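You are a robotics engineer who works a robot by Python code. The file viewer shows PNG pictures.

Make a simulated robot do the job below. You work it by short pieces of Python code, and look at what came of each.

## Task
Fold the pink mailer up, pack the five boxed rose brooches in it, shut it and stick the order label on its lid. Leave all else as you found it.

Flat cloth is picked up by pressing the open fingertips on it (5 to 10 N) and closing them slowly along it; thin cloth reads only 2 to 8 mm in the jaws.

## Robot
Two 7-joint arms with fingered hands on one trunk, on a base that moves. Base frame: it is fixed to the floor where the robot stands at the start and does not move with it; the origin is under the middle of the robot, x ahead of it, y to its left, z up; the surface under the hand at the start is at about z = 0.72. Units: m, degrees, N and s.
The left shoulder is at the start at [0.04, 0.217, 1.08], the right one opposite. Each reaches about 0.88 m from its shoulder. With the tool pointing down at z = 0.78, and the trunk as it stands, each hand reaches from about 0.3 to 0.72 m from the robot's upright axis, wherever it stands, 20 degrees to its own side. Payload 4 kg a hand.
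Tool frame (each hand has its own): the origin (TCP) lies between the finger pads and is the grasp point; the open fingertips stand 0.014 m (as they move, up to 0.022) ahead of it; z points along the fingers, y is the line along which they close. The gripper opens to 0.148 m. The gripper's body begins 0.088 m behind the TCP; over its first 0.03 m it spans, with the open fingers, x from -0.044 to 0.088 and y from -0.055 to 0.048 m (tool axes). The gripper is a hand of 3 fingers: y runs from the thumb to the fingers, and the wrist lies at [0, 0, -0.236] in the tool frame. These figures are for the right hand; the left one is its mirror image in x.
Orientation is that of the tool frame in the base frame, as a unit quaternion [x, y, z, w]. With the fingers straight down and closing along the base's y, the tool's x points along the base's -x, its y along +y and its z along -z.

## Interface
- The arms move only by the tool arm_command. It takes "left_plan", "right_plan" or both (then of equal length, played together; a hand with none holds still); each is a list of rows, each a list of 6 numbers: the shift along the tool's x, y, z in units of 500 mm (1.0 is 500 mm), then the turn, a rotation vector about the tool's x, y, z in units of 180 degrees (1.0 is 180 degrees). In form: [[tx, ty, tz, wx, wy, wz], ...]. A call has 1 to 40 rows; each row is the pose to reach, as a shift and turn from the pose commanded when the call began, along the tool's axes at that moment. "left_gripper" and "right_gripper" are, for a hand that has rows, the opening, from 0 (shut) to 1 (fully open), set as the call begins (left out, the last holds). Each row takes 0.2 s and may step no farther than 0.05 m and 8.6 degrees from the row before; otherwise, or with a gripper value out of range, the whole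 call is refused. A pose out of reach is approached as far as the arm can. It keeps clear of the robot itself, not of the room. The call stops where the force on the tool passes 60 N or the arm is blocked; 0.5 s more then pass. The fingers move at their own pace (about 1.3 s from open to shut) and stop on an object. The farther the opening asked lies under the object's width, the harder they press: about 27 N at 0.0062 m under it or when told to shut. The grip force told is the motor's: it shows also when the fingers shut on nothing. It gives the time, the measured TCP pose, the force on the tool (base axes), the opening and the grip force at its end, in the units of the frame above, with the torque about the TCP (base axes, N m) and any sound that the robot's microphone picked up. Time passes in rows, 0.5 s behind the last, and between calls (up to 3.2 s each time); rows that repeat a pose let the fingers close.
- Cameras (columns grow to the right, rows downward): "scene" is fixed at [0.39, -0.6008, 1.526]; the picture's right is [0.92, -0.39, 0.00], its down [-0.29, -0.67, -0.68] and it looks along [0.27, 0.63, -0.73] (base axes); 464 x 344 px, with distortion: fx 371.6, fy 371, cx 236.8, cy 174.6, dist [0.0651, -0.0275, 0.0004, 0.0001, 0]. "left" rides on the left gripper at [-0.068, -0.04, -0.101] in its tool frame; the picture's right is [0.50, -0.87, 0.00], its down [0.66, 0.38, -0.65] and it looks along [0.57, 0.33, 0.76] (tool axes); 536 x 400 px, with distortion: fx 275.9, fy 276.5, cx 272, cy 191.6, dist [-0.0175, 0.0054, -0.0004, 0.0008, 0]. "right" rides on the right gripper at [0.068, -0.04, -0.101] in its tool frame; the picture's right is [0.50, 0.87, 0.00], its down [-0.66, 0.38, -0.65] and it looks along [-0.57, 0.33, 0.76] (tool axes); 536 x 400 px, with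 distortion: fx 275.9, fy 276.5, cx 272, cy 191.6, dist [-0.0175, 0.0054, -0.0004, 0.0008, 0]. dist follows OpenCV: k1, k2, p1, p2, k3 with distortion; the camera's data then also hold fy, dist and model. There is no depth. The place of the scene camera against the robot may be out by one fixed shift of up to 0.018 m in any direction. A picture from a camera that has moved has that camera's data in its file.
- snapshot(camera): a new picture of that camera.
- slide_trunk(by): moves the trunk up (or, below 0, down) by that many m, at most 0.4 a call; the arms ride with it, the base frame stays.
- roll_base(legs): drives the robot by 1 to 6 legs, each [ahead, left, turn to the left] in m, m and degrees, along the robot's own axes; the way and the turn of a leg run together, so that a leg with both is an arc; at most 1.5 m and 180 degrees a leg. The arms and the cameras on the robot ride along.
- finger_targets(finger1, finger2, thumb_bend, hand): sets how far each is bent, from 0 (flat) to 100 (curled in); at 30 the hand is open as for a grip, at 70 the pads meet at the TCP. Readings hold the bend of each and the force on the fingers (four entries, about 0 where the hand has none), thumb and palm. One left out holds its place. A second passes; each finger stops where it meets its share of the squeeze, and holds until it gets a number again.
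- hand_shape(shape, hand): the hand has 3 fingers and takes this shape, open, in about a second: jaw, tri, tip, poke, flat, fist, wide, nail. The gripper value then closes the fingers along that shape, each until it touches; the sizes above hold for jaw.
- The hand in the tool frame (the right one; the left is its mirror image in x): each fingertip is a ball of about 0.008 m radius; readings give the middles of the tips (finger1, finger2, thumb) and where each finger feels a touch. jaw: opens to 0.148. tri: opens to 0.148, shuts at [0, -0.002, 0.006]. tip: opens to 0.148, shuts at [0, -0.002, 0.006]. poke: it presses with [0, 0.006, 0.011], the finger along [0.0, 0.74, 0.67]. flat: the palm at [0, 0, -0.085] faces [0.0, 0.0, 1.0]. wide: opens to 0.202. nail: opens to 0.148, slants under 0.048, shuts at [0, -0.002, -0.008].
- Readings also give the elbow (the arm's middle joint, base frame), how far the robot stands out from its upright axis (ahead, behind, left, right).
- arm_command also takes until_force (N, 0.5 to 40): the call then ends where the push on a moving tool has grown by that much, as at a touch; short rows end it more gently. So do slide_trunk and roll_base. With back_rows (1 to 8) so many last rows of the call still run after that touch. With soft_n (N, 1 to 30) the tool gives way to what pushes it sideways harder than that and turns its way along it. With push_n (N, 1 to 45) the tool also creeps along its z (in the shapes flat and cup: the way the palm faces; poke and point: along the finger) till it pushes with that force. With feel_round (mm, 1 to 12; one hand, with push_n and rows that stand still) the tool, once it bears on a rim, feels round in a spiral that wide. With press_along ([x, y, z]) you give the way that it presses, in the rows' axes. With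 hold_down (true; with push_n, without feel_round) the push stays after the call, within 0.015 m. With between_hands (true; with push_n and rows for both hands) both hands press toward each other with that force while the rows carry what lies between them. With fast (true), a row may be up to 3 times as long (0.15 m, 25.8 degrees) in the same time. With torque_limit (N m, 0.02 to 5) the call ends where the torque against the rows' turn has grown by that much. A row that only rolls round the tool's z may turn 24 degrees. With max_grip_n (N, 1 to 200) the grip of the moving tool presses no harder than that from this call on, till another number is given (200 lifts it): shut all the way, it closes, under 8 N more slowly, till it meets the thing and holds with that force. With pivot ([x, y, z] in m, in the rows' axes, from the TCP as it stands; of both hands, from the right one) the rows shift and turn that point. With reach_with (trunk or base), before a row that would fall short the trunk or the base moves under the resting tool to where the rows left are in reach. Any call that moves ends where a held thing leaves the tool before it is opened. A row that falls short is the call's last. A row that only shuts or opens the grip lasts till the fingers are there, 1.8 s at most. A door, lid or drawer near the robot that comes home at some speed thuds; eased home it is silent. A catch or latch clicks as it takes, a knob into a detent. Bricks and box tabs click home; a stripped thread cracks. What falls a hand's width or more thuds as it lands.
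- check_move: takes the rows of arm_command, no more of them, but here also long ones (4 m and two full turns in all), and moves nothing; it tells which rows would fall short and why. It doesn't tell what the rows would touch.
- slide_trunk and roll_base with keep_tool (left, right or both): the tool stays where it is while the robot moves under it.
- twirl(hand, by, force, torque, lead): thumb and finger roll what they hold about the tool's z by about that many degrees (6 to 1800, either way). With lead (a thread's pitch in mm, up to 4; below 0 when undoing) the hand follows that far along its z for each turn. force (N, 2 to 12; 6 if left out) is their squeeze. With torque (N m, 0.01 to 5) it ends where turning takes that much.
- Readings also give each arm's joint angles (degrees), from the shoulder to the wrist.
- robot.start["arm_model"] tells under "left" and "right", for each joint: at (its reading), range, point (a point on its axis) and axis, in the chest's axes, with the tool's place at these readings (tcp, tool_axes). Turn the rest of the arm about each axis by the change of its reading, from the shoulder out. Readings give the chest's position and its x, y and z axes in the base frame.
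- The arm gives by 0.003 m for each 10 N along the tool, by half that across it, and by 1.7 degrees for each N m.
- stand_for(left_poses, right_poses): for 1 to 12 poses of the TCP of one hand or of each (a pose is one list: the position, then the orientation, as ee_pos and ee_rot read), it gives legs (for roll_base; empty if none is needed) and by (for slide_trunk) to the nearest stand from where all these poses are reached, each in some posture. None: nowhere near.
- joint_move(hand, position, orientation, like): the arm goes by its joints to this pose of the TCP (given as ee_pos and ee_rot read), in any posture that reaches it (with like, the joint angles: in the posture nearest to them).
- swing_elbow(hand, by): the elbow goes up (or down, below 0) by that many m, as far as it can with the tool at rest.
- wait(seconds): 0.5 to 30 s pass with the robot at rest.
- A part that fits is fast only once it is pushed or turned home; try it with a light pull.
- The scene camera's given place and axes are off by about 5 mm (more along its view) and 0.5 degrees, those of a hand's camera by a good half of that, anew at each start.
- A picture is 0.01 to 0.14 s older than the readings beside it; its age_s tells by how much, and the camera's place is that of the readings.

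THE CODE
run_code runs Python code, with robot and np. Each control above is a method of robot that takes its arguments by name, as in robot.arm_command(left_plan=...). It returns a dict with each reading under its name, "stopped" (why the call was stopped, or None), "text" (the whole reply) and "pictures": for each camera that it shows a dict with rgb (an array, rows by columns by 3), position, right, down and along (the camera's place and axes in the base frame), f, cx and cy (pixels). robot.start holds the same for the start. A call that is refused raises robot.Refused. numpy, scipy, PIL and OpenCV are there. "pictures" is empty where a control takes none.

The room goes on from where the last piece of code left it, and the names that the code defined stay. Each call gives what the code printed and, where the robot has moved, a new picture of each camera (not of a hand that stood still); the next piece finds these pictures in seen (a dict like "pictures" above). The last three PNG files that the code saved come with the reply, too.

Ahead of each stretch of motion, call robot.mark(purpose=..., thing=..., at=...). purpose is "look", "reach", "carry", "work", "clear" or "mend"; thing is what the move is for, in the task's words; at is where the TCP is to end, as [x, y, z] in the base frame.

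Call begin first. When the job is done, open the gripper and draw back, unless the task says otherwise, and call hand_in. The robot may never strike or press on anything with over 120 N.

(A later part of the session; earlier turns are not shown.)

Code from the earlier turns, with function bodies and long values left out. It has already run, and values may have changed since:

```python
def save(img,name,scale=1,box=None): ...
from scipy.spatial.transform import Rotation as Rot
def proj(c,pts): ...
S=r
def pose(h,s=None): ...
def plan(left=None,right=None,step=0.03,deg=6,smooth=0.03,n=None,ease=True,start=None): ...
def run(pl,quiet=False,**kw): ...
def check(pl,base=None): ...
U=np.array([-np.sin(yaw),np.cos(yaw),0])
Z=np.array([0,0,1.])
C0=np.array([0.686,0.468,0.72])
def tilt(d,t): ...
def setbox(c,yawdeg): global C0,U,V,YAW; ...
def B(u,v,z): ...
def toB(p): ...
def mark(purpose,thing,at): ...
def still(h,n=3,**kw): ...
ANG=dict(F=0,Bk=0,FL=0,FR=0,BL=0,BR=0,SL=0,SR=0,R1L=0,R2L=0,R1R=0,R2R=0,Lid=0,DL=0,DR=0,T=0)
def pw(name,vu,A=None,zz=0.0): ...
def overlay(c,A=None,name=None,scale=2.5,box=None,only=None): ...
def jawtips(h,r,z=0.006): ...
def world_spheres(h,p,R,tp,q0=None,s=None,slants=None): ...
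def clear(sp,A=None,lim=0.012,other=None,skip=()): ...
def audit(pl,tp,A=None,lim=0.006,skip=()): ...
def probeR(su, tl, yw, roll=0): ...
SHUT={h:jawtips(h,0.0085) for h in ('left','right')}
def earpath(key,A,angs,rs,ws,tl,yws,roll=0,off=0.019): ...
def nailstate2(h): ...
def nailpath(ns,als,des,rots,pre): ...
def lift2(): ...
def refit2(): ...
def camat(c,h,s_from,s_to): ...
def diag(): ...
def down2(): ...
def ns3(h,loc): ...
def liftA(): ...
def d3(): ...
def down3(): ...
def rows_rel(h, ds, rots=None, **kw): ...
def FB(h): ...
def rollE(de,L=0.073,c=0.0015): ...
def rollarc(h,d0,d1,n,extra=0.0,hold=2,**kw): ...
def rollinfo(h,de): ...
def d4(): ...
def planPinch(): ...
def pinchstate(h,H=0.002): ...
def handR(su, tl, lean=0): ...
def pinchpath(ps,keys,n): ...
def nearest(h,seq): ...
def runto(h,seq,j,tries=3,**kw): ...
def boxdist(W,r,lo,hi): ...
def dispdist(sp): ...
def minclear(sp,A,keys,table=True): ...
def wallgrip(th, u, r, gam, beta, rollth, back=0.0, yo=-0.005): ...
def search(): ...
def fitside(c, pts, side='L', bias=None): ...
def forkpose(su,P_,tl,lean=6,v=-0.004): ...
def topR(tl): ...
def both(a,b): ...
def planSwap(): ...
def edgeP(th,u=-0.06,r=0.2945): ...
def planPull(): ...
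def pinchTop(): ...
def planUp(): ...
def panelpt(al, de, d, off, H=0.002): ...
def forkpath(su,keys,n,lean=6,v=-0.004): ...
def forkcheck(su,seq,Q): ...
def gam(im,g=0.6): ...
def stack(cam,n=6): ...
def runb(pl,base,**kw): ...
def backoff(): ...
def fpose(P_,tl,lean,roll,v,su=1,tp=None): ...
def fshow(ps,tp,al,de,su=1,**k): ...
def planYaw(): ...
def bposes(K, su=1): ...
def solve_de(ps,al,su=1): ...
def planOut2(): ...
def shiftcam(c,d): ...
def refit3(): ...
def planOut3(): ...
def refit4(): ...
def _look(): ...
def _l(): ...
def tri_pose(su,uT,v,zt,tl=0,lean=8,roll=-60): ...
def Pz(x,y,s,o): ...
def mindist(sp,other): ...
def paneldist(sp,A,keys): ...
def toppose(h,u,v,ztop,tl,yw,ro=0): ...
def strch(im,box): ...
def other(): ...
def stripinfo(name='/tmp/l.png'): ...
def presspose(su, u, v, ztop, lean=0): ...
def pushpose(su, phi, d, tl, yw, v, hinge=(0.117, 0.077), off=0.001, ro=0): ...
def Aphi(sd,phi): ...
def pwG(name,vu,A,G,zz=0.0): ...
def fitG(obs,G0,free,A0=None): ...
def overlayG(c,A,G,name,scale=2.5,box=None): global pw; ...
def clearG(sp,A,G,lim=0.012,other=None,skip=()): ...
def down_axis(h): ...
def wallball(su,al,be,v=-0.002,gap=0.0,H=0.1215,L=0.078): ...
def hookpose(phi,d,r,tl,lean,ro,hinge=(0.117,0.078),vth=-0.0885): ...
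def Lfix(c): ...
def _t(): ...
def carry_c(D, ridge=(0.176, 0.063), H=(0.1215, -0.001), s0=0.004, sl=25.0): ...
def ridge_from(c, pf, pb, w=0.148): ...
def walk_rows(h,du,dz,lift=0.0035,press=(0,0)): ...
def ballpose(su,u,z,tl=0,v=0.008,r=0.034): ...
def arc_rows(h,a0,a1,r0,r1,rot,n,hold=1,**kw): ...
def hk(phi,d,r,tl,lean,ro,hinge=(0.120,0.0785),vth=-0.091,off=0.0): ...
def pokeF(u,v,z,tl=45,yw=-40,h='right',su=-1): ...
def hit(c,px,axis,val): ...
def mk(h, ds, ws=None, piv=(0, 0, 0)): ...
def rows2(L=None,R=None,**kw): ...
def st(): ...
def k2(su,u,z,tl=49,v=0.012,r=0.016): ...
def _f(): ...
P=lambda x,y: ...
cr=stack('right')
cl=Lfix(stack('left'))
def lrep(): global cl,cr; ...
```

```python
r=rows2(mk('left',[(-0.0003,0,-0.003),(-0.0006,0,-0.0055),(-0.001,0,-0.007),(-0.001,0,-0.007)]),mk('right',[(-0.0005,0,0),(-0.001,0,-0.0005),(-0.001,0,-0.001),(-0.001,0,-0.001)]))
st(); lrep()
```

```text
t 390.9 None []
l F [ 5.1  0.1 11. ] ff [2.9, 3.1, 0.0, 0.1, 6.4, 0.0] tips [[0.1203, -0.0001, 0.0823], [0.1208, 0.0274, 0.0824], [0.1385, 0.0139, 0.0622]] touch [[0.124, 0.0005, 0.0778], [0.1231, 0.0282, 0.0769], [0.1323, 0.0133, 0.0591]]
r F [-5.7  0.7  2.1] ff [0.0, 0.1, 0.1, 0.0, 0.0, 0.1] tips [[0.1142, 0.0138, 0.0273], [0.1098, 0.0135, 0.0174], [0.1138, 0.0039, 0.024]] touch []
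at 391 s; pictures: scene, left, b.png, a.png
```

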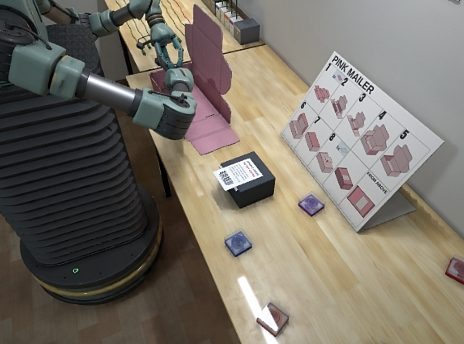

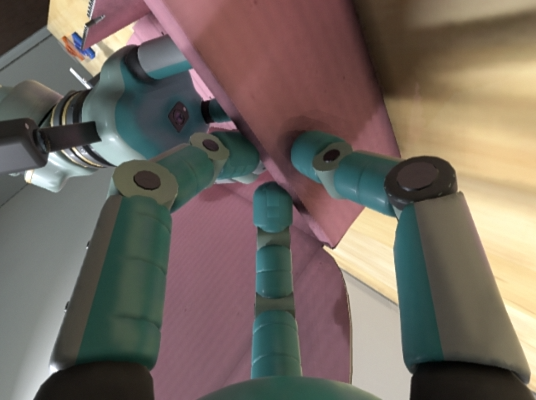

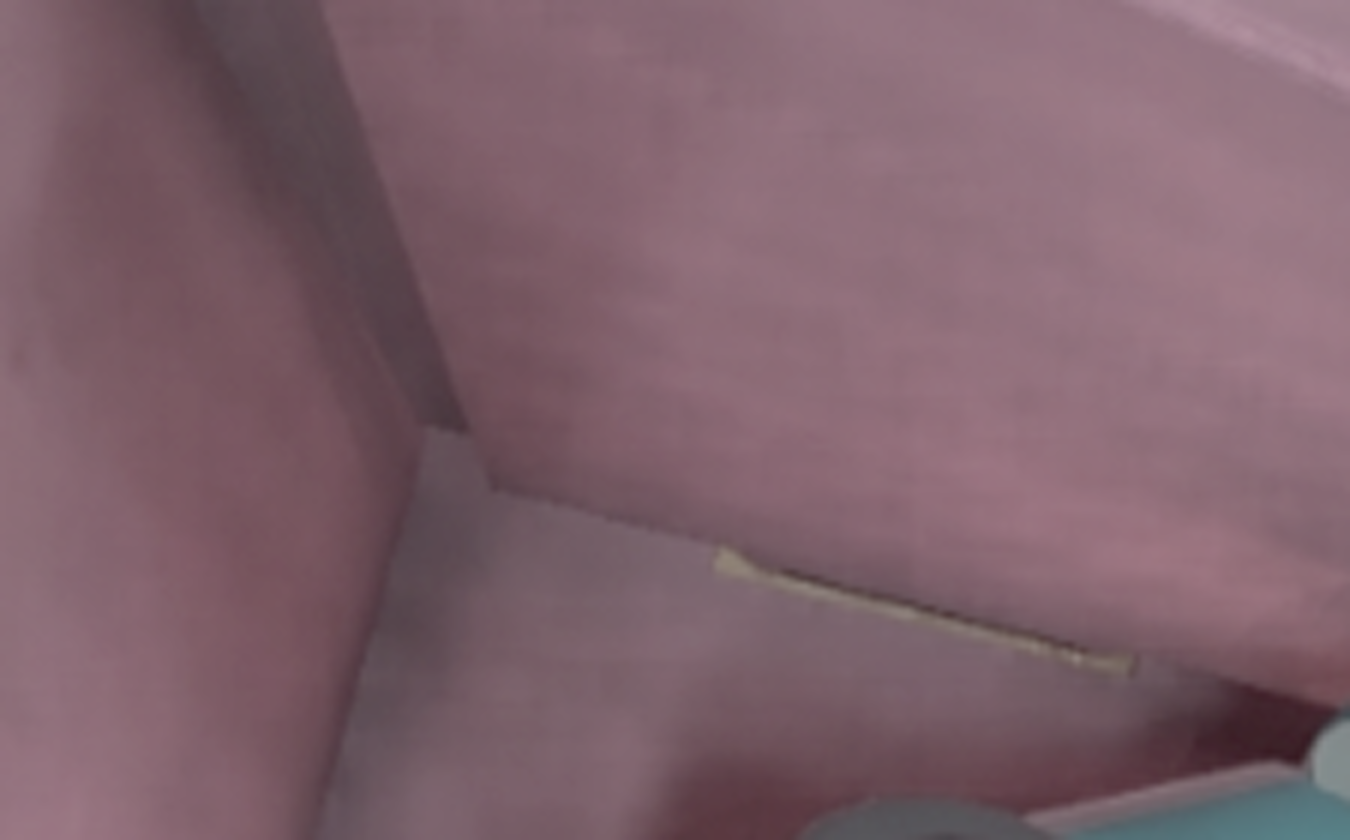

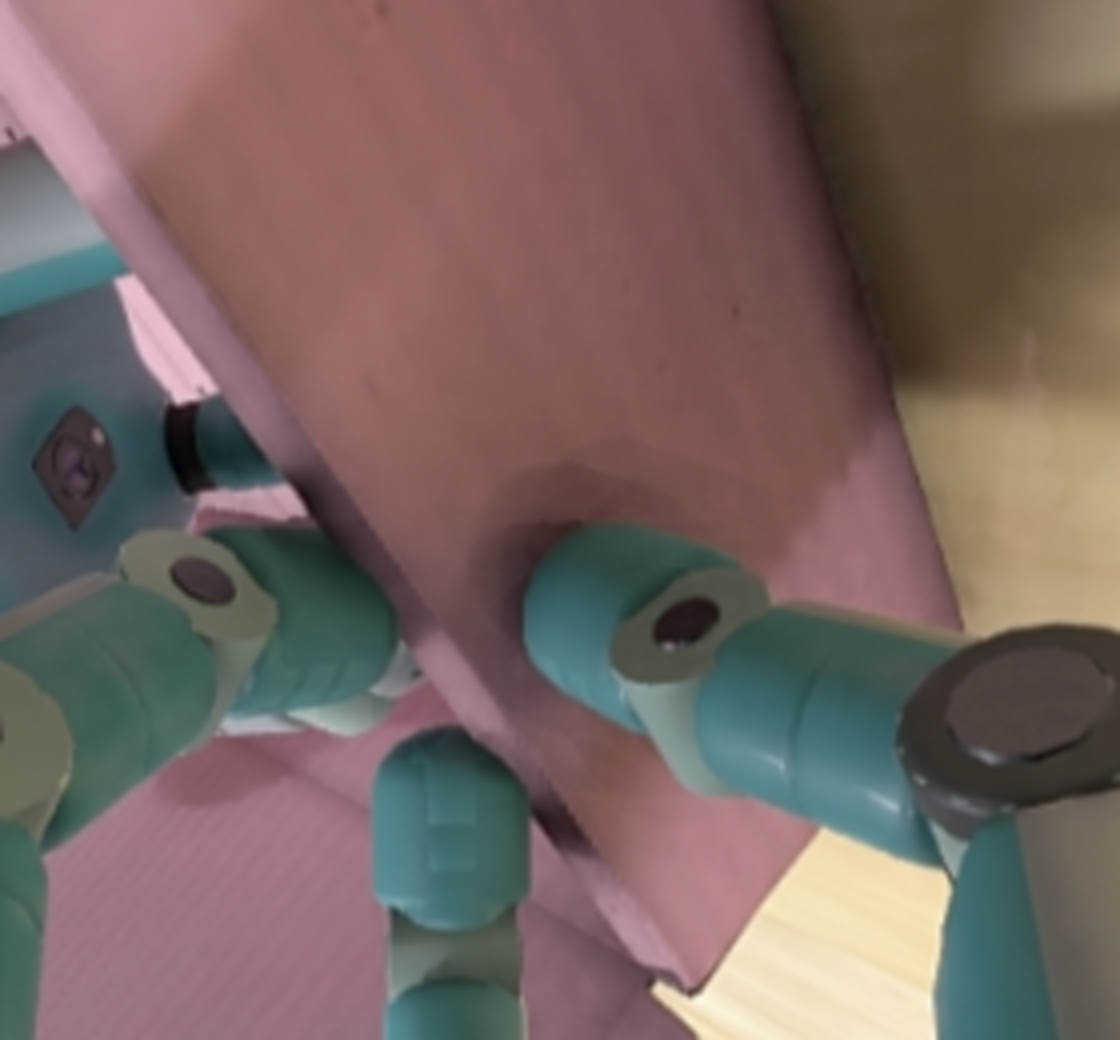

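```python
r=rows2(mk('left',[(0.0008,0,-0.002),(0.0016,0,-0.004),(0.0024,0,-0.006),(0.0024,0,-0.006)]),mk('right',[(-0.0007,0,0),(-0.0012,0,-0.0005),(-0.0015,0,-0.001),(-0.0015,0,-0.001)]))
st(); lrep()
```

```text
t 392.4 None ['heard: click, click']
l F [ 1.9 -0.6 19.1] ff [7.2, 7.9, 0.1, 0.0, 10.1, 0.0] tips [[0.121, 0.0006, 0.0815], [0.1198, 0.029, 0.0815], [0.138, 0.0143, 0.0626]] touch [[0.1244, 0.0008, 0.0777], [0.1243, 0.0285, 0.0771], [0.1334, 0.0129, 0.059]]
r F [-2.1 -0.   0.7] ff [0.0, 0.0, 0.1, 0.0, 0.0, 0.0] tips [[0.1124, 0.0128, 0.0264], [0.108, 0.0125, 0.0165], [0.112, 0.0029, 0.0231]] touch []
at 392 s; pictures: scene, b.png, a.png
```

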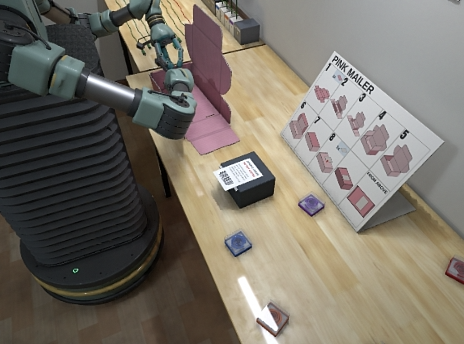

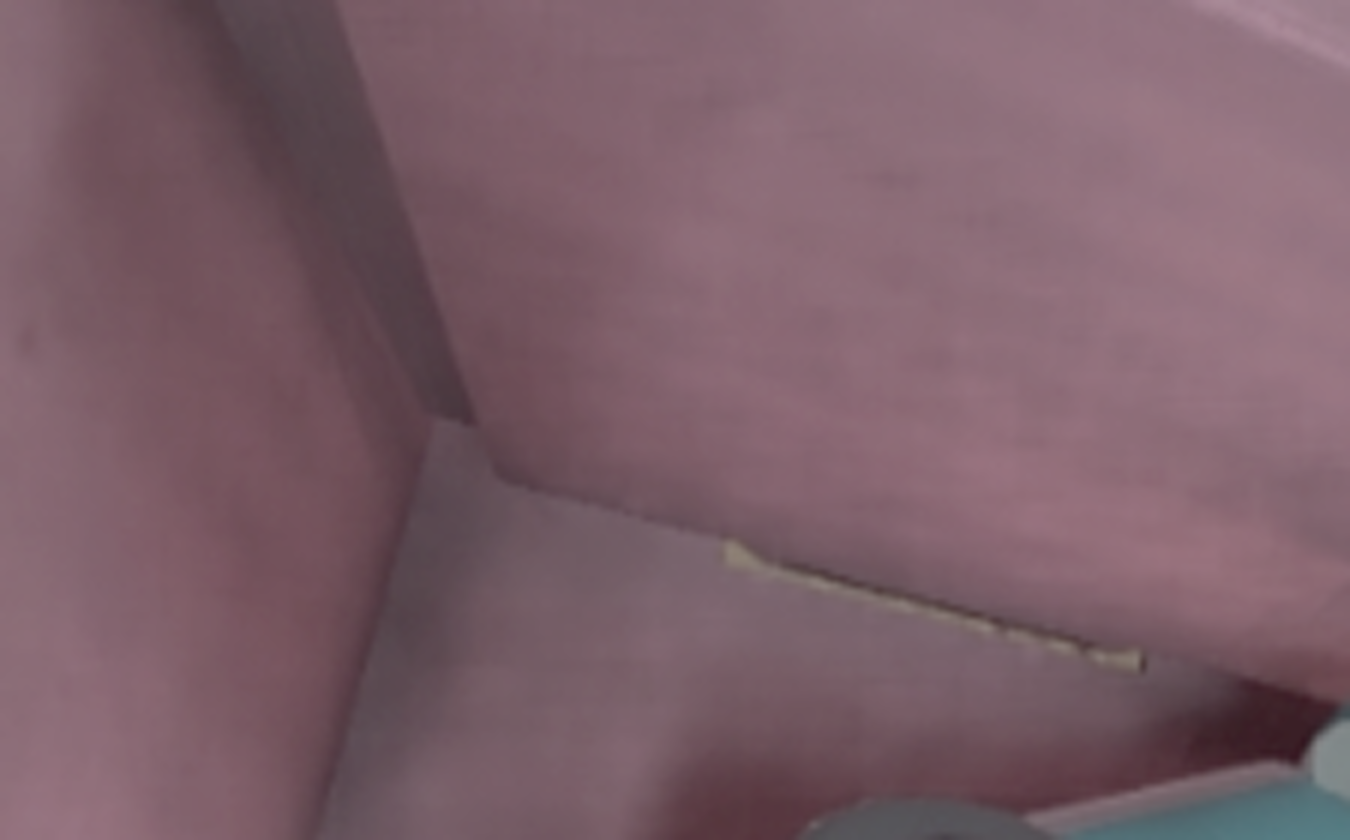

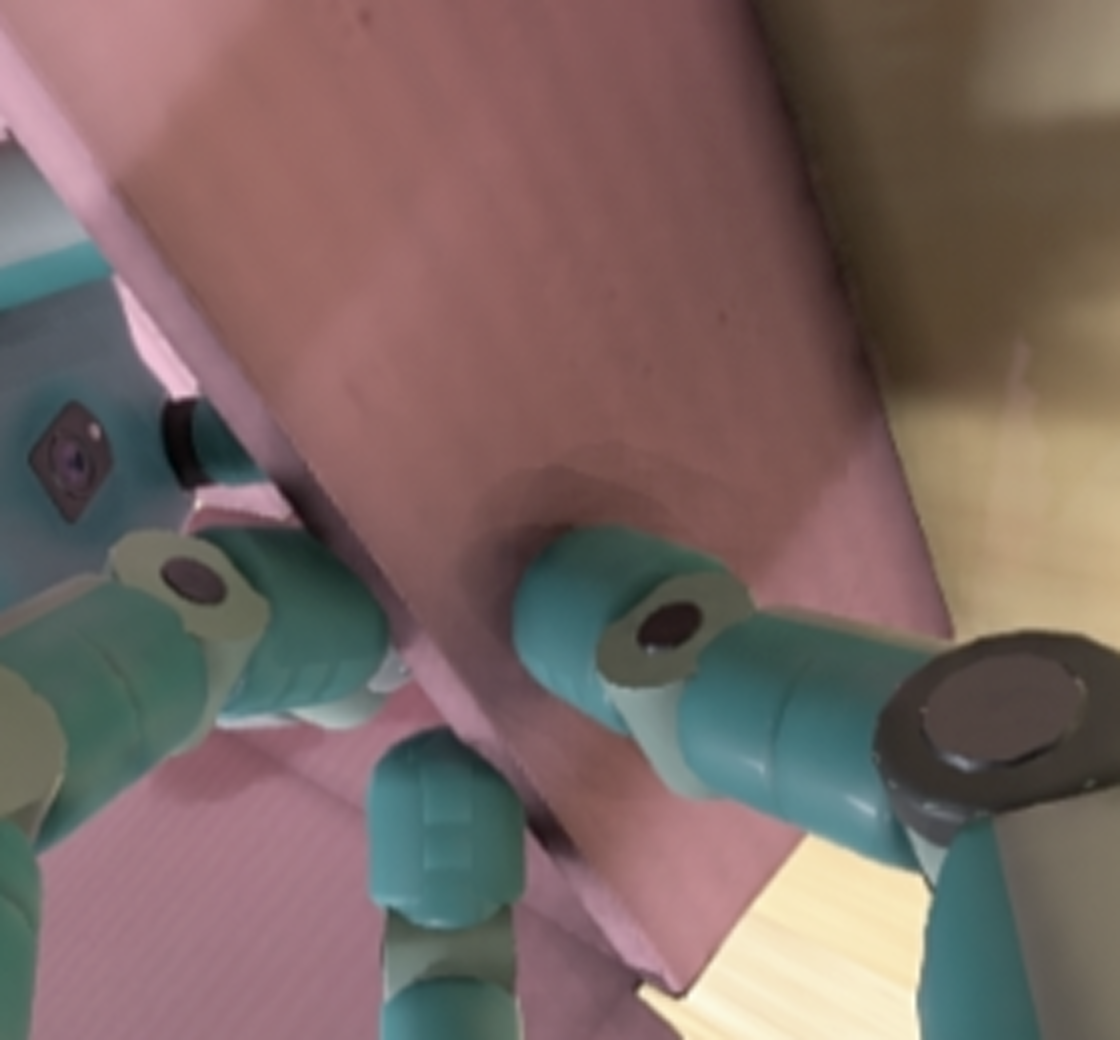

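```python
setbox(C0[:2]+0.0035*U[:2],YAW); ANG.update(SL=90,R1L=90,R2L=90,FL=90,BL=90,F=85,Bk=84,Lid=1,FR=-8)
cs=stack('scene'); overlay(cs,None,'s.png',6,(110,0,310,200)); st()
```

```text
t 392.4 None ['heard: click, click']
l F [ 1.9 -0.6 19.1] ff [7.2, 7.9, 0.1, 0.0, 10.1, 0.0] tips [[0.1175, 0.0006, 0.0815], [0.1163, 0.029, 0.0815], [0.1345, 0.0143, 0.0626]] touch [[0.1209, 0.0008, 0.0777], [0.1208, 0.0285, 0.0771], [0.1299, 0.0129, 0.059]]
r F [-2.1 -0.   0.7] ff [0.0, 0.0, 0.1, 0.0, 0.0, 0.0] tips [[0.1089, 0.0128, 0.0264], [0.1045, 0.0125, 0.0165], [0.1085, 0.0029, 0.0231]] touch []
at 392 s; pictures: s.png
```

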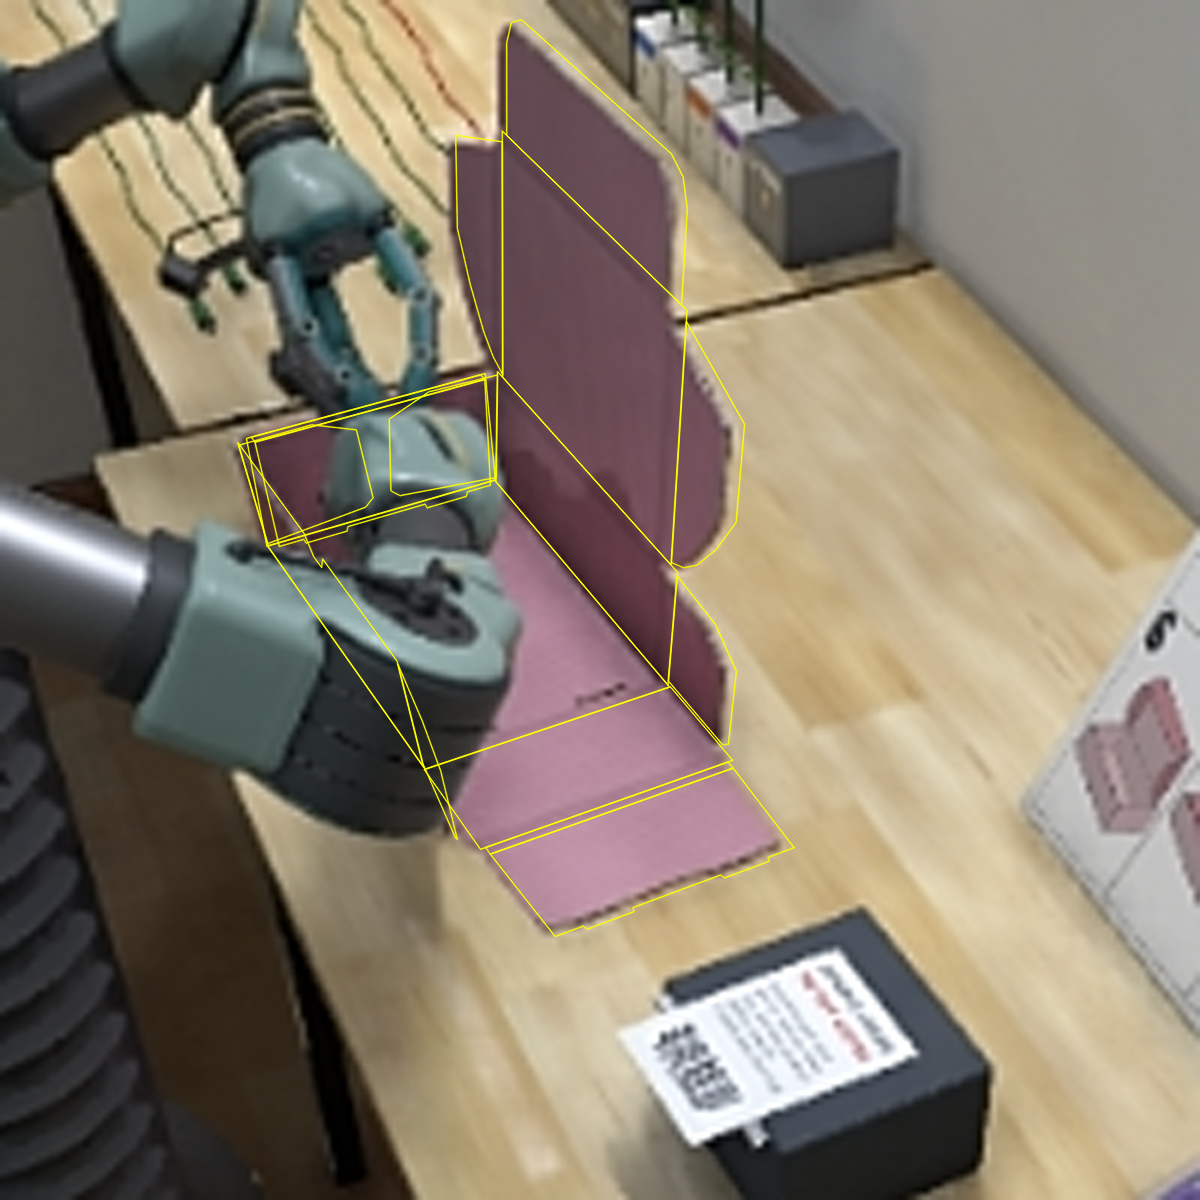

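```python
def _f():
    s=lambda x,y:Pz(x,y,6,(110,0)); w=B(0.124,0,0)
    for y in (6.7,6.2,5.8,5.4):
        a=np.radians(y); setbox(w[:2]-0.124*np.array([-np.sin(a),np.cos(a)]),y)
        print(y,(proj(cs,pw('R2R',[(-0.071,-0.275),(0.071,-0.275)]))-[s(549,934),s(783,846)]).round(1).ravel())
    a=np.radians(5.8); setbox(w[:2]-0.124*np.array([-np.sin(a),np.cos(a)]),5.8)
_f()
BOXNOW=(C0[:2].copy(),YAW); BOXT=(np.array([0.645,0.548]),0.0)
def ears_R():
    A=dict(ANG)
    eb=earpath('BR',A,np.linspace(-14,150,9),0.036,[0.05,0.05,0.048],55,[12,0,-8])
    ebk=earpath('BR',A,[110,60],0.038,[0.056,0.078],55,[-8,-10],off=0.024)
    ef=earpath('FR',A,np.linspace(-22,150,9),0.036,[0.05,0.05,0.048],55,[-22,-10,4])
    efk=earpath('FR',A,[110,70],0.038,[0.056,0.075],55,[2,0],off=0.024)
    return eb,ebk,ef,efk
def _g():
    setbox(*BOXT); eb,ebk,ef,efk=ears_R(); sh={'right':SHUT['right']}
    an=np.linspace(-14,150,9)
    audit({'right':eb},sh,lambda i:dict(ANG,BR=max(0,an[i])),0.006)
    an2=np.linspace(-22,150,9)
    audit({'right':ef},sh,lambda i:dict(ANG,BR=74,FR=max(-8,an2[i])),0.006)
    q=np.array(S['right_joint angles'])
    for P in eb[::2]+ef[::2]:
        sp=world_spheres('right',*P,SHUT['right'],q); q=sp[3]; print(toB(P[0]).round(3),q.round(0),dispdist(sp))
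    setbox(*BOXNOW)
_g()
```

```text
6.7 [1.  0.3 1.8 0.2]
6.2 [-0.1  0.6  0.9  0.7]
5.8 [-1.   0.8  0.2  1. ]
5.4 [-1.9  1.  -0.4  1.4]
audit 9 rows:
  0 r: th-mid:BR=-4 th-tip:BR=4
  1 r: th-mid:BR=-6 th-tip:BR=-6
  2 r: th-mid:BR=1 th-tip:BR=1
  3 r: th-tip:BR=3
  4 r: th-tip:BR=6
  5 r: f1-tip:BR=5
  6 r: f1-tip:BR=4
  7 r: f1-tip:BR=3
  8 r: f1-tip:BR=4
audit 9 rows:
  1 r: f1-mid:FR=3 f1-tip:FR=3 f2-tip:FR=5
  2 r: f1-tip:FR=3 f1-mid:FR=5
  3 r: f1-tip:FR=3
  4 r: f1-tip:FR=3
  5 r: f1-tip:FR=4
  6 r: th-tip:FR=6
  7 r: th-tip:FR=3
  8 r: th-prox:FR=-2 th-prox:F=-1 th-mid:FR=-1 th-mid:F=0 th-tip:FR=2
[-0.167  0.112  0.036] [ 65.  25. -82.  44. 159. -88.  22.] (np.float64(0.05830902233170801), 'wrist')
[-0.177  0.075  0.04 ] [ 62.  37. -83.  68. 151. -69.  23.] (np.float64(0.05015442506563385), 'wrist')
[-0.16   0.041  0.043] [ 61.  43. -85.  86. 139. -52.  27.] (np.float64(0.06281158877948875), 'wrist')
[-0.125  0.028  0.045] [ 62.  43. -89.  94. 128. -40.  33.] (np.float64(0.08894941320348351), 'wrist')
[-0.091  0.039  0.043] [ 64.  38. -93.  94. 119. -32.  39.] (np.float64(0.10775944013392934), 'forearm')
[-0.162 -0.118  0.036] [ 38.  60. -82. 131.  43. -28.  96.] (np.float64(0.10957184917429424), 'wrist')
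[-0.177 -0.081  0.039] [  62.   60. -104.  122.   69.  -14.   72.] (np.float64(0.06961512648874879), 'wrist')
[-0.162 -0.044  0.042] [  70.   53. -109.  112.  116.  -16.   33.] (np.float64(0.06950413347366474), 'wrist')
[-0.127 -0.028  0.044] [  69.   47. -104.  105.  126.  -26.   31.] (np.float64(0.08851634802139763), 'wrist')
[-0.091 -0.039  0.043] [  69.   41. -104.  103.  130.  -30.   32.] (np.float64(0.11584116820615244), 'forearm')
at 392 s; pictures: none, as the robot has not moved
```

```python
def cmdpose(h):
    # estimate of the commanded pose from the arm's give
    p,R=pose(h); f=R.inv().apply(np.array(S[h+'_force'],float))
    return (p-R.apply(f*[0.00015,0.00015,0.0003]),R)
def _f():
    a=np.radians(6.0); w=B(0.124,0,0); setbox(w[:2]-0.124*np.array([-np.sin(a),np.cos(a)]),6.0)
    base={'left':cmdpose('left'),'right':cmdpose('right')}
    R58=probeR(-1,58,-11)
    pr=plan(right=[(B(0.06,0.012,0.04),R58),(B(-0.02,0.012,0.065),R58),(B(-0.12,0.012,0.075),probeR(-1,56,-4))],step=0.03,start=base,n=9)
    pl=plan(left=[k2(1,0.116,0.090,46,0.012,0.026),k2(1,0.110,0.082,22,0.006,0.026),(B(0.1205,0.0,0.060),tilt(-U,0))],step=0.03,deg=7,smooth=0.01,start=base,n=9)
    P={'left':pl['left'],'right':pr['right']}
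    audit(P,{'left':jawtips('left',0.0265),'right':SHUT['right']},dict(ANG),0.005); check(P)
    return P,base
PP,BASE=_f()
```

```text
audit 9 rows:
  0 l: f1-tip:R1L=3 f2-tip:R1L=4 f1-tip:R2L=5 f2-tip:R2L=5 f2-tip:other f1-prox=30 | r: f1-prox:other f2-tip=30
  1 l: f1-tip:R1L=3 f2-tip:R1L=3 f1-tip:R2L=4 f2-tip:R2L=4 | r: 
  2 l: f1-tip:R1L=1 f2-tip:R1L=1 f1-tip:R2L=2 f2-tip:R2L=2 | r: 
  3 l: f2-tip:R1L=-0 f1-tip:R1L=-0 f2-tip:R2L=0 f1-tip:R2L=0 f2-tip:SL=4 f1-tip:SL=4 | r: 
  4 l: f1-tip:R1L=-3 f2-tip:R1L=-3 f1-tip:R2L=-2 f2-tip:R2L=-2 f1-tip:SL=4 f2-tip:SL=4 f2-tip:BL=4 | r: 
  5 l: f1-tip:R2L=-4 f2-tip:R2L=-4 f2-tip:R1L=-4 f1-tip:R1L=-4 f2-tip:BL=2 f1-tip:FL=3 f2-tip:SL=3 f1-tip:SL=3 | r: 
  6 l: f1-tip:R2L=-4 f2-tip:R2L=-4 f2-tip:R1L=-3 f1-tip:R1L=-3 f1-tip:FL=2 f2-tip:BL=2 f2-mid:R1L=3 f1-mid:R1L=3 f2-mid:R2L=4 f1-mid:R2L=4 f1-tip:SL=4 f2-tip:SL=4 | r: 
  7 l: f1-tip:R2L=-3 f2-tip:R2L=-3 f1-tip:R1L=-1 f2-tip:R1L=-1 f2-mid:R2L=0 f1-mid:R2L=0 f2-mid:R1L=1 f1-mid:R1L=1 f1-tip:FL=2 f2-tip:BL=2 f1-tip:SL=4 f2-tip:SL=4 | r: 
  8 l: f2-tip:R2L=-3 f1-tip:R2L=-3 f2-mid:R2L=0 f1-mid:R2L=0 f2-mid:R1L=1 f1-mid:R1L=1 f2-tip:R1L=1 f1-tip:R1L=1 f2-tip:BL=3 f1-tip:FL=3 f2-tip:SL=5 f1-tip:SL=5 | r: 
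every row is in reach
left fingertips at the last pose, as now bent (base frame): [[0.628, 0.596, 0.766], [0.656, 0.599, 0.765], [0.639, 0.624, 0.766]]
right fingertips at the last pose, as now bent (base frame): [[0.684, 0.381, 0.797], [0.684, 0.377, 0.788], [0.675, 0.378, 0.794]]
at 392 s; pictures: scene
```

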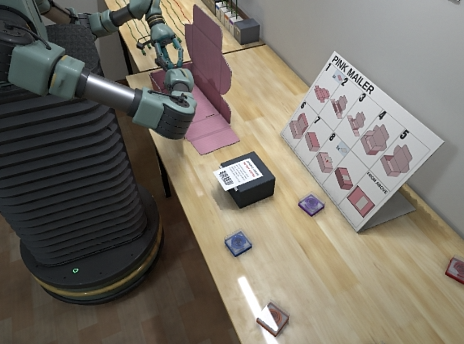

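```python
mark('reach','left side wall of the pink mailer',PP['left'][-1][0])
r=runb(PP,BASE,left_gripper=0.3); st()
if not r['stopped'] and np.linalg.norm(FB('left'))<3:
    r=still('left',2,left_gripper=0.0,max_grip_n=200); st()
cl=Lfix(stack('left')); save(gam(cl['rgb'],0.8),'a.png',2)
cs=stack('scene'); overlay(cs,None,'s.png',6,(110,0,310,200))
```

```text
t 395.5 stopped: None {}
  left pos [0.6416, 0.6096, 0.7765] F [0.8, 0.3, -1.0] M [0.0, -0.02, 0.01] w 0.0448 gf 0.1 ff [0.0, 0.1, 0.0, 0.1, 0.0, 0.1] q [56.9, 30.6, -64.8, 109.0, 113.3, -132.3, 33.6]
  right pos [0.6804, 0.3734, 0.796] F [0.0, 0.3, -0.4] M [0.0, 0.01, 0.01] w 0.0 gf 17.8 ff [0.0, 0.1, 0.0, 0.0, 0.1, 0.0] q [62.6, 47.2, -83.1, 90.8, 141.3, -55.4, 26.3]
   | left joints allow a turn about the tool's z of: [220.0, -150.0]
   | right joints allow a turn about the tool's z of: [160.0, -260.0]
t 395.5 None []
l F [ 0.2  0.8 -1. ] ff [0.0, 0.1, 0.0, 0.1, 0.0, 0.1] tips [[0.1047, -0.0281, 0.048], [0.1053, 0.0243, 0.0485], [0.1516, -0.0014, 0.0491]] touch []
r F [ 0.3  0.  -0.4] ff [0.0, 0.1, 0.0, 0.0, 0.1, 0.0] tips [[-0.1115, 0.0161, 0.0745], [-0.116, 0.0165, 0.0648], [-0.1136, 0.0067, 0.072]] touch []
t 398.4 stopped: None {}
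  left pos [0.6417, 0.6098, 0.7764] F [0.5, -0.4, 0.2] M [-0.02, -0.04, 0.0] w 0.0132 gf 26.9 ff [0.1, 0.1, 0.0, 0.0, 22.0, 0.0] q [56.8, 30.6, -64.7, 109.0, 113.2, -132.2, 33.5]
   | left_mean force: [-0.02, -0.14, -0.12]
   | left_touch: [-, -, [-0.0001, -0.0142, 0.004]]
   | right_mean force: [-0.09, -0.12, 0.0]
   | left joints allow a turn about the tool's z of: [220.0, -150.0]
t 398.4 None []
l F [-0.5  0.5  0.2] ff [0.1, 0.1, 0.0, 0.0, 22.0, 0.0] tips [[0.1195, -0.0058, 0.0489], [0.1206, 0.0028, 0.0494], [0.139, -0.002, 0.05]] touch [None, None, [0.1348, -0.0015, 0.0504]]
r F [-0.5  0.8  0.6] ff [0.0, 0.0, 0.0, 0.0, 0.1, 0.0] tips [[-0.1113, 0.0161, 0.0744], [-0.1158, 0.0164, 0.0647], [-0.1134, 0.0066, 0.0719]] touch []
at 398 s; pictures: scene, right, left, a.png, s.png
```

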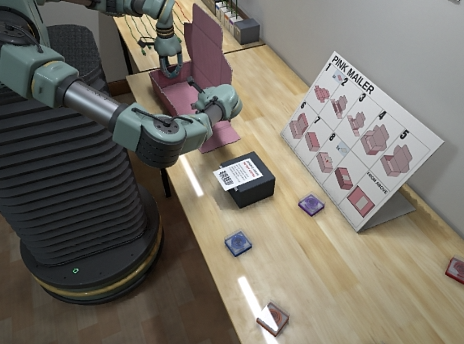

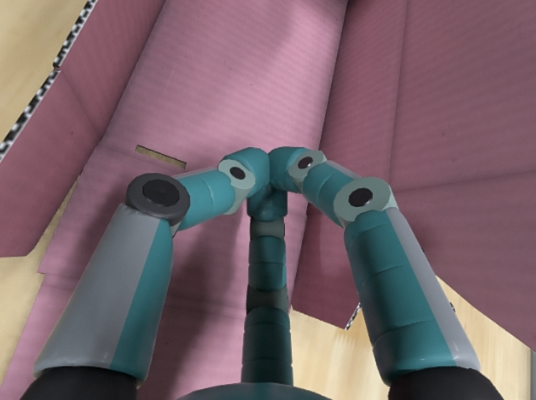

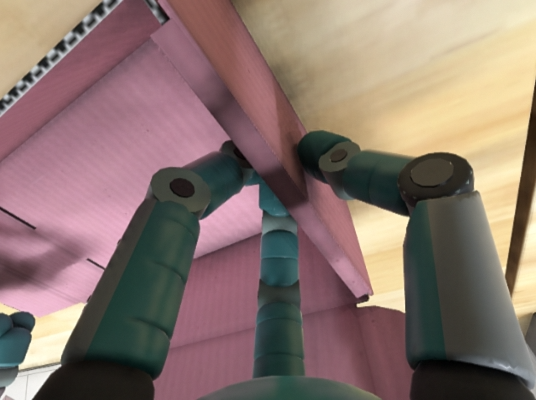

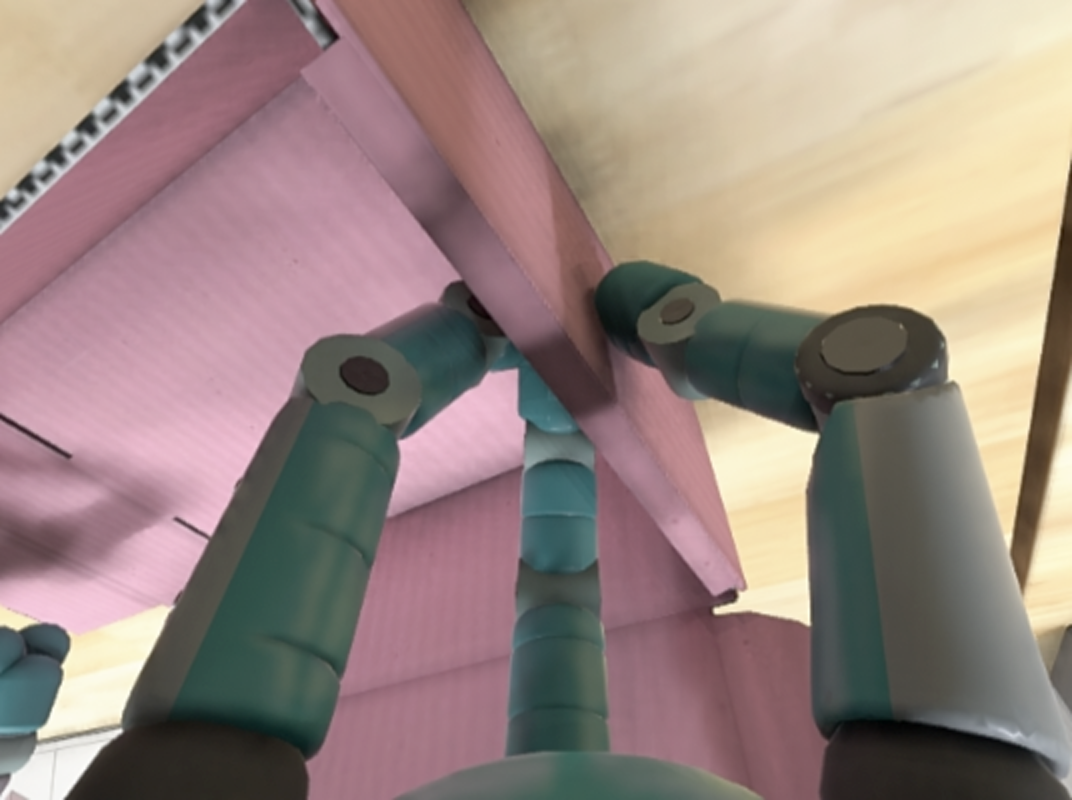

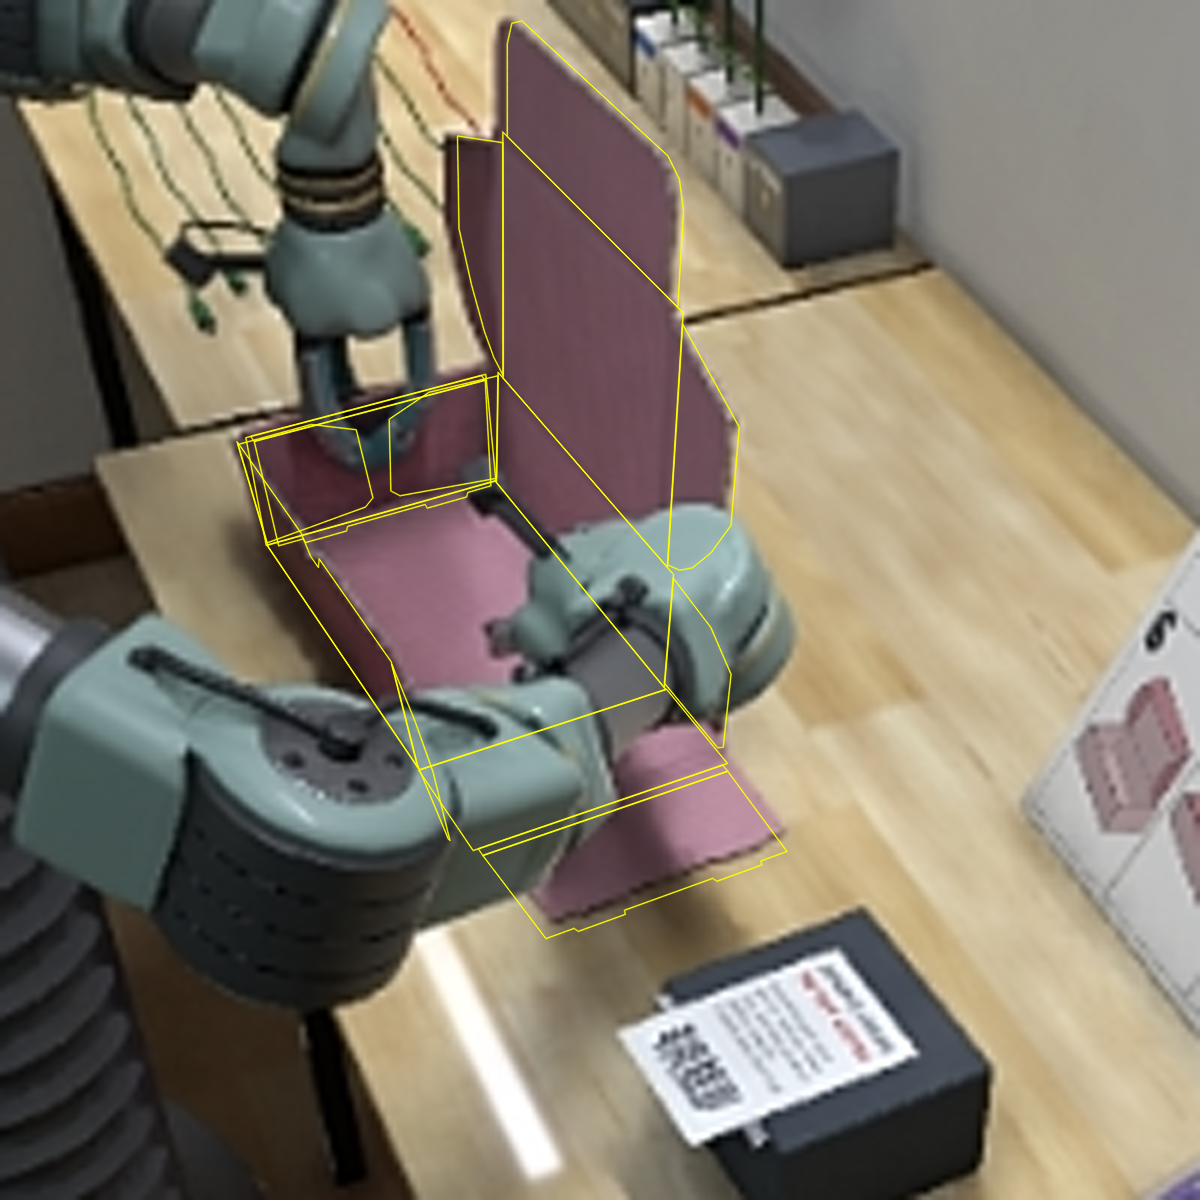

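```python
def ears_R():
    A=dict(ANG)
    eb=earpath('BR',A,np.linspace(-18,150,9),0.036,[0.052,0.05,0.048],55,[8,0,-8])
    ebk=earpath('BR',A,[110,60],0.038,[0.056,0.078],55,[-8,-10],off=0.024)
    ef=earpath('FR',A,np.linspace(-22,150,9),0.036,[0.052,0.051,0.052],55,[-20,-8,10])
    efk=earpath('FR',A,[110,70],0.038,[0.056,0.075],55,[6,2],off=0.024)
    return eb,ebk,ef,efk
def _f():
    a=np.radians(6.7); w=B(0.1295,0,0); setbox(w[:2]-0.124*np.array([-np.sin(a),np.cos(a)]),6.7)
    c0,y0=C0[:2].copy(),YAW; p,R=pose('left'); loc=toB(p)
    setbox(*BOXT); pL=(B(*loc),Rot.from_euler('z',BOXT[1]-y0,degrees=True)*R)
    eb=ears_R()[0]
    way=[(B(-0.235,0.035,0.06),probeR(-1,55,0)),(B(-0.225,0.118,0.042),probeR(-1,55,6)),eb[0]]
    n=8; P={'left':plan(left=[pL],n=n)['left'],'right':plan(right=way,n=n,smooth=0.02)['right']}
    for i in range(n):
        pi,Ri=P['left'][i]; yw=y0+np.degrees((Ri*R.inv()).as_rotvec()[2]); a=np.radians(yw)
        setbox(pi[:2]-loc[0]*np.array([-np.sin(a),np.cos(a)])-loc[1]*np.array([np.cos(a),np.sin(a)]),yw)
        sp=world_spheres('right',*P['right'][i],SHUT['right']); print(i,clear(sp,ANG,0.012),dispdist(sp))
    check(P); return P
PP=_f()
```

```text
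0  (np.float64(0.06566345936253698), 'wrist')
1  (np.float64(0.055764109002538656), 'wrist')
2  (np.float64(0.0437435687084477), 'wrist')
3  (np.float64(0.03931986961524496), 'wrist')
4 th-tip:BR=8 f1-tip:BR=10 (np.float64(0.03364349071935735), 'wrist')
5 th-tip:BR=9 (np.float64(0.03718325962960979), 'wrist')
6 th-mid:BR=3 th-tip:BR=5 (np.float64(0.045844136686972264), 'wrist')
7 th-mid:BR=-4 th-prox:BR=4 th-tip:BR=7 (np.float64(0.05479492268046514), 'wrist')
every row is in reach
left fingertips at the last pose, as now bent (base frame): [[0.638, 0.663, 0.771], [0.647, 0.664, 0.771], [0.643, 0.683, 0.772]]
right fingertips at the last pose, as now bent (base frame): [[0.762, 0.389, 0.759], [0.762, 0.384, 0.75], [0.754, 0.385, 0.756]]
at 398 s; pictures: scene
```

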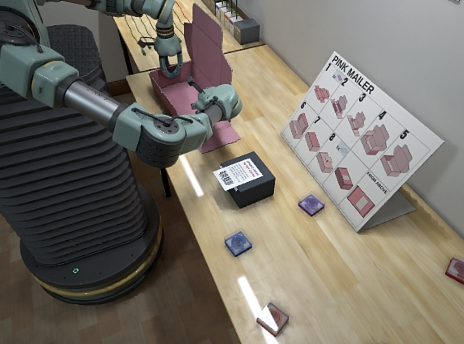

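```python
def _f():
    setbox(*BOXT)
    Ls=PP['left'][:]; pL=Ls[-1]
    Ls+=[(pL[0]-Z*d,pL[1]) for d in (0.004,0.008,0.011)]
    Rs=plan(right=[(B(-0.232,0.035,0.062),probeR(-1,55,0)),(B(-0.232,0.075,0.05),probeR(-1,55,3))],n=9,smooth=0.02)['right']
    mark('carry','pink mailer, away from the dispenser',Ls[-1][0])
    return run(both(Ls,Rs),quiet=True)
r=_f(); st()
cs=stack('scene'); overlay(cs,None,'s.png',6,(100,0,300,190))
cr=stack('right'); overlay(cr,None,'r.png',2.5,None,['base','SR','R1R','R2R','BR','FR','Bk','F','DR'])
cl=Lfix(stack('left')); overlay(cl,None,'a.png',2.5,None,['base','SL','R1L','F','Bk'])
```

```text
t 401.9 None []
l F [ 0.1 -3.8 18.2] ff [0.1, 0.1, 0.0, 0.1, 26.2, 0.1] tips [[0.1154, -0.0066, 0.0453], [0.1163, 0.002, 0.0458], [0.1347, -0.0025, 0.0464]] touch [None, None, [0.1297, -0.0022, 0.0467]]
r F [ 1.1 -0.3  0.9] ff [0.0, 0.0, 0.0, 0.0, 0.0, 0.0] tips [[-0.2246, 0.0779, 0.0521], [-0.2293, 0.078, 0.0424], [-0.2276, 0.0686, 0.0502]] touch []
at 402 s; pictures: scene, right, left, s.png, r.png, a.png
```

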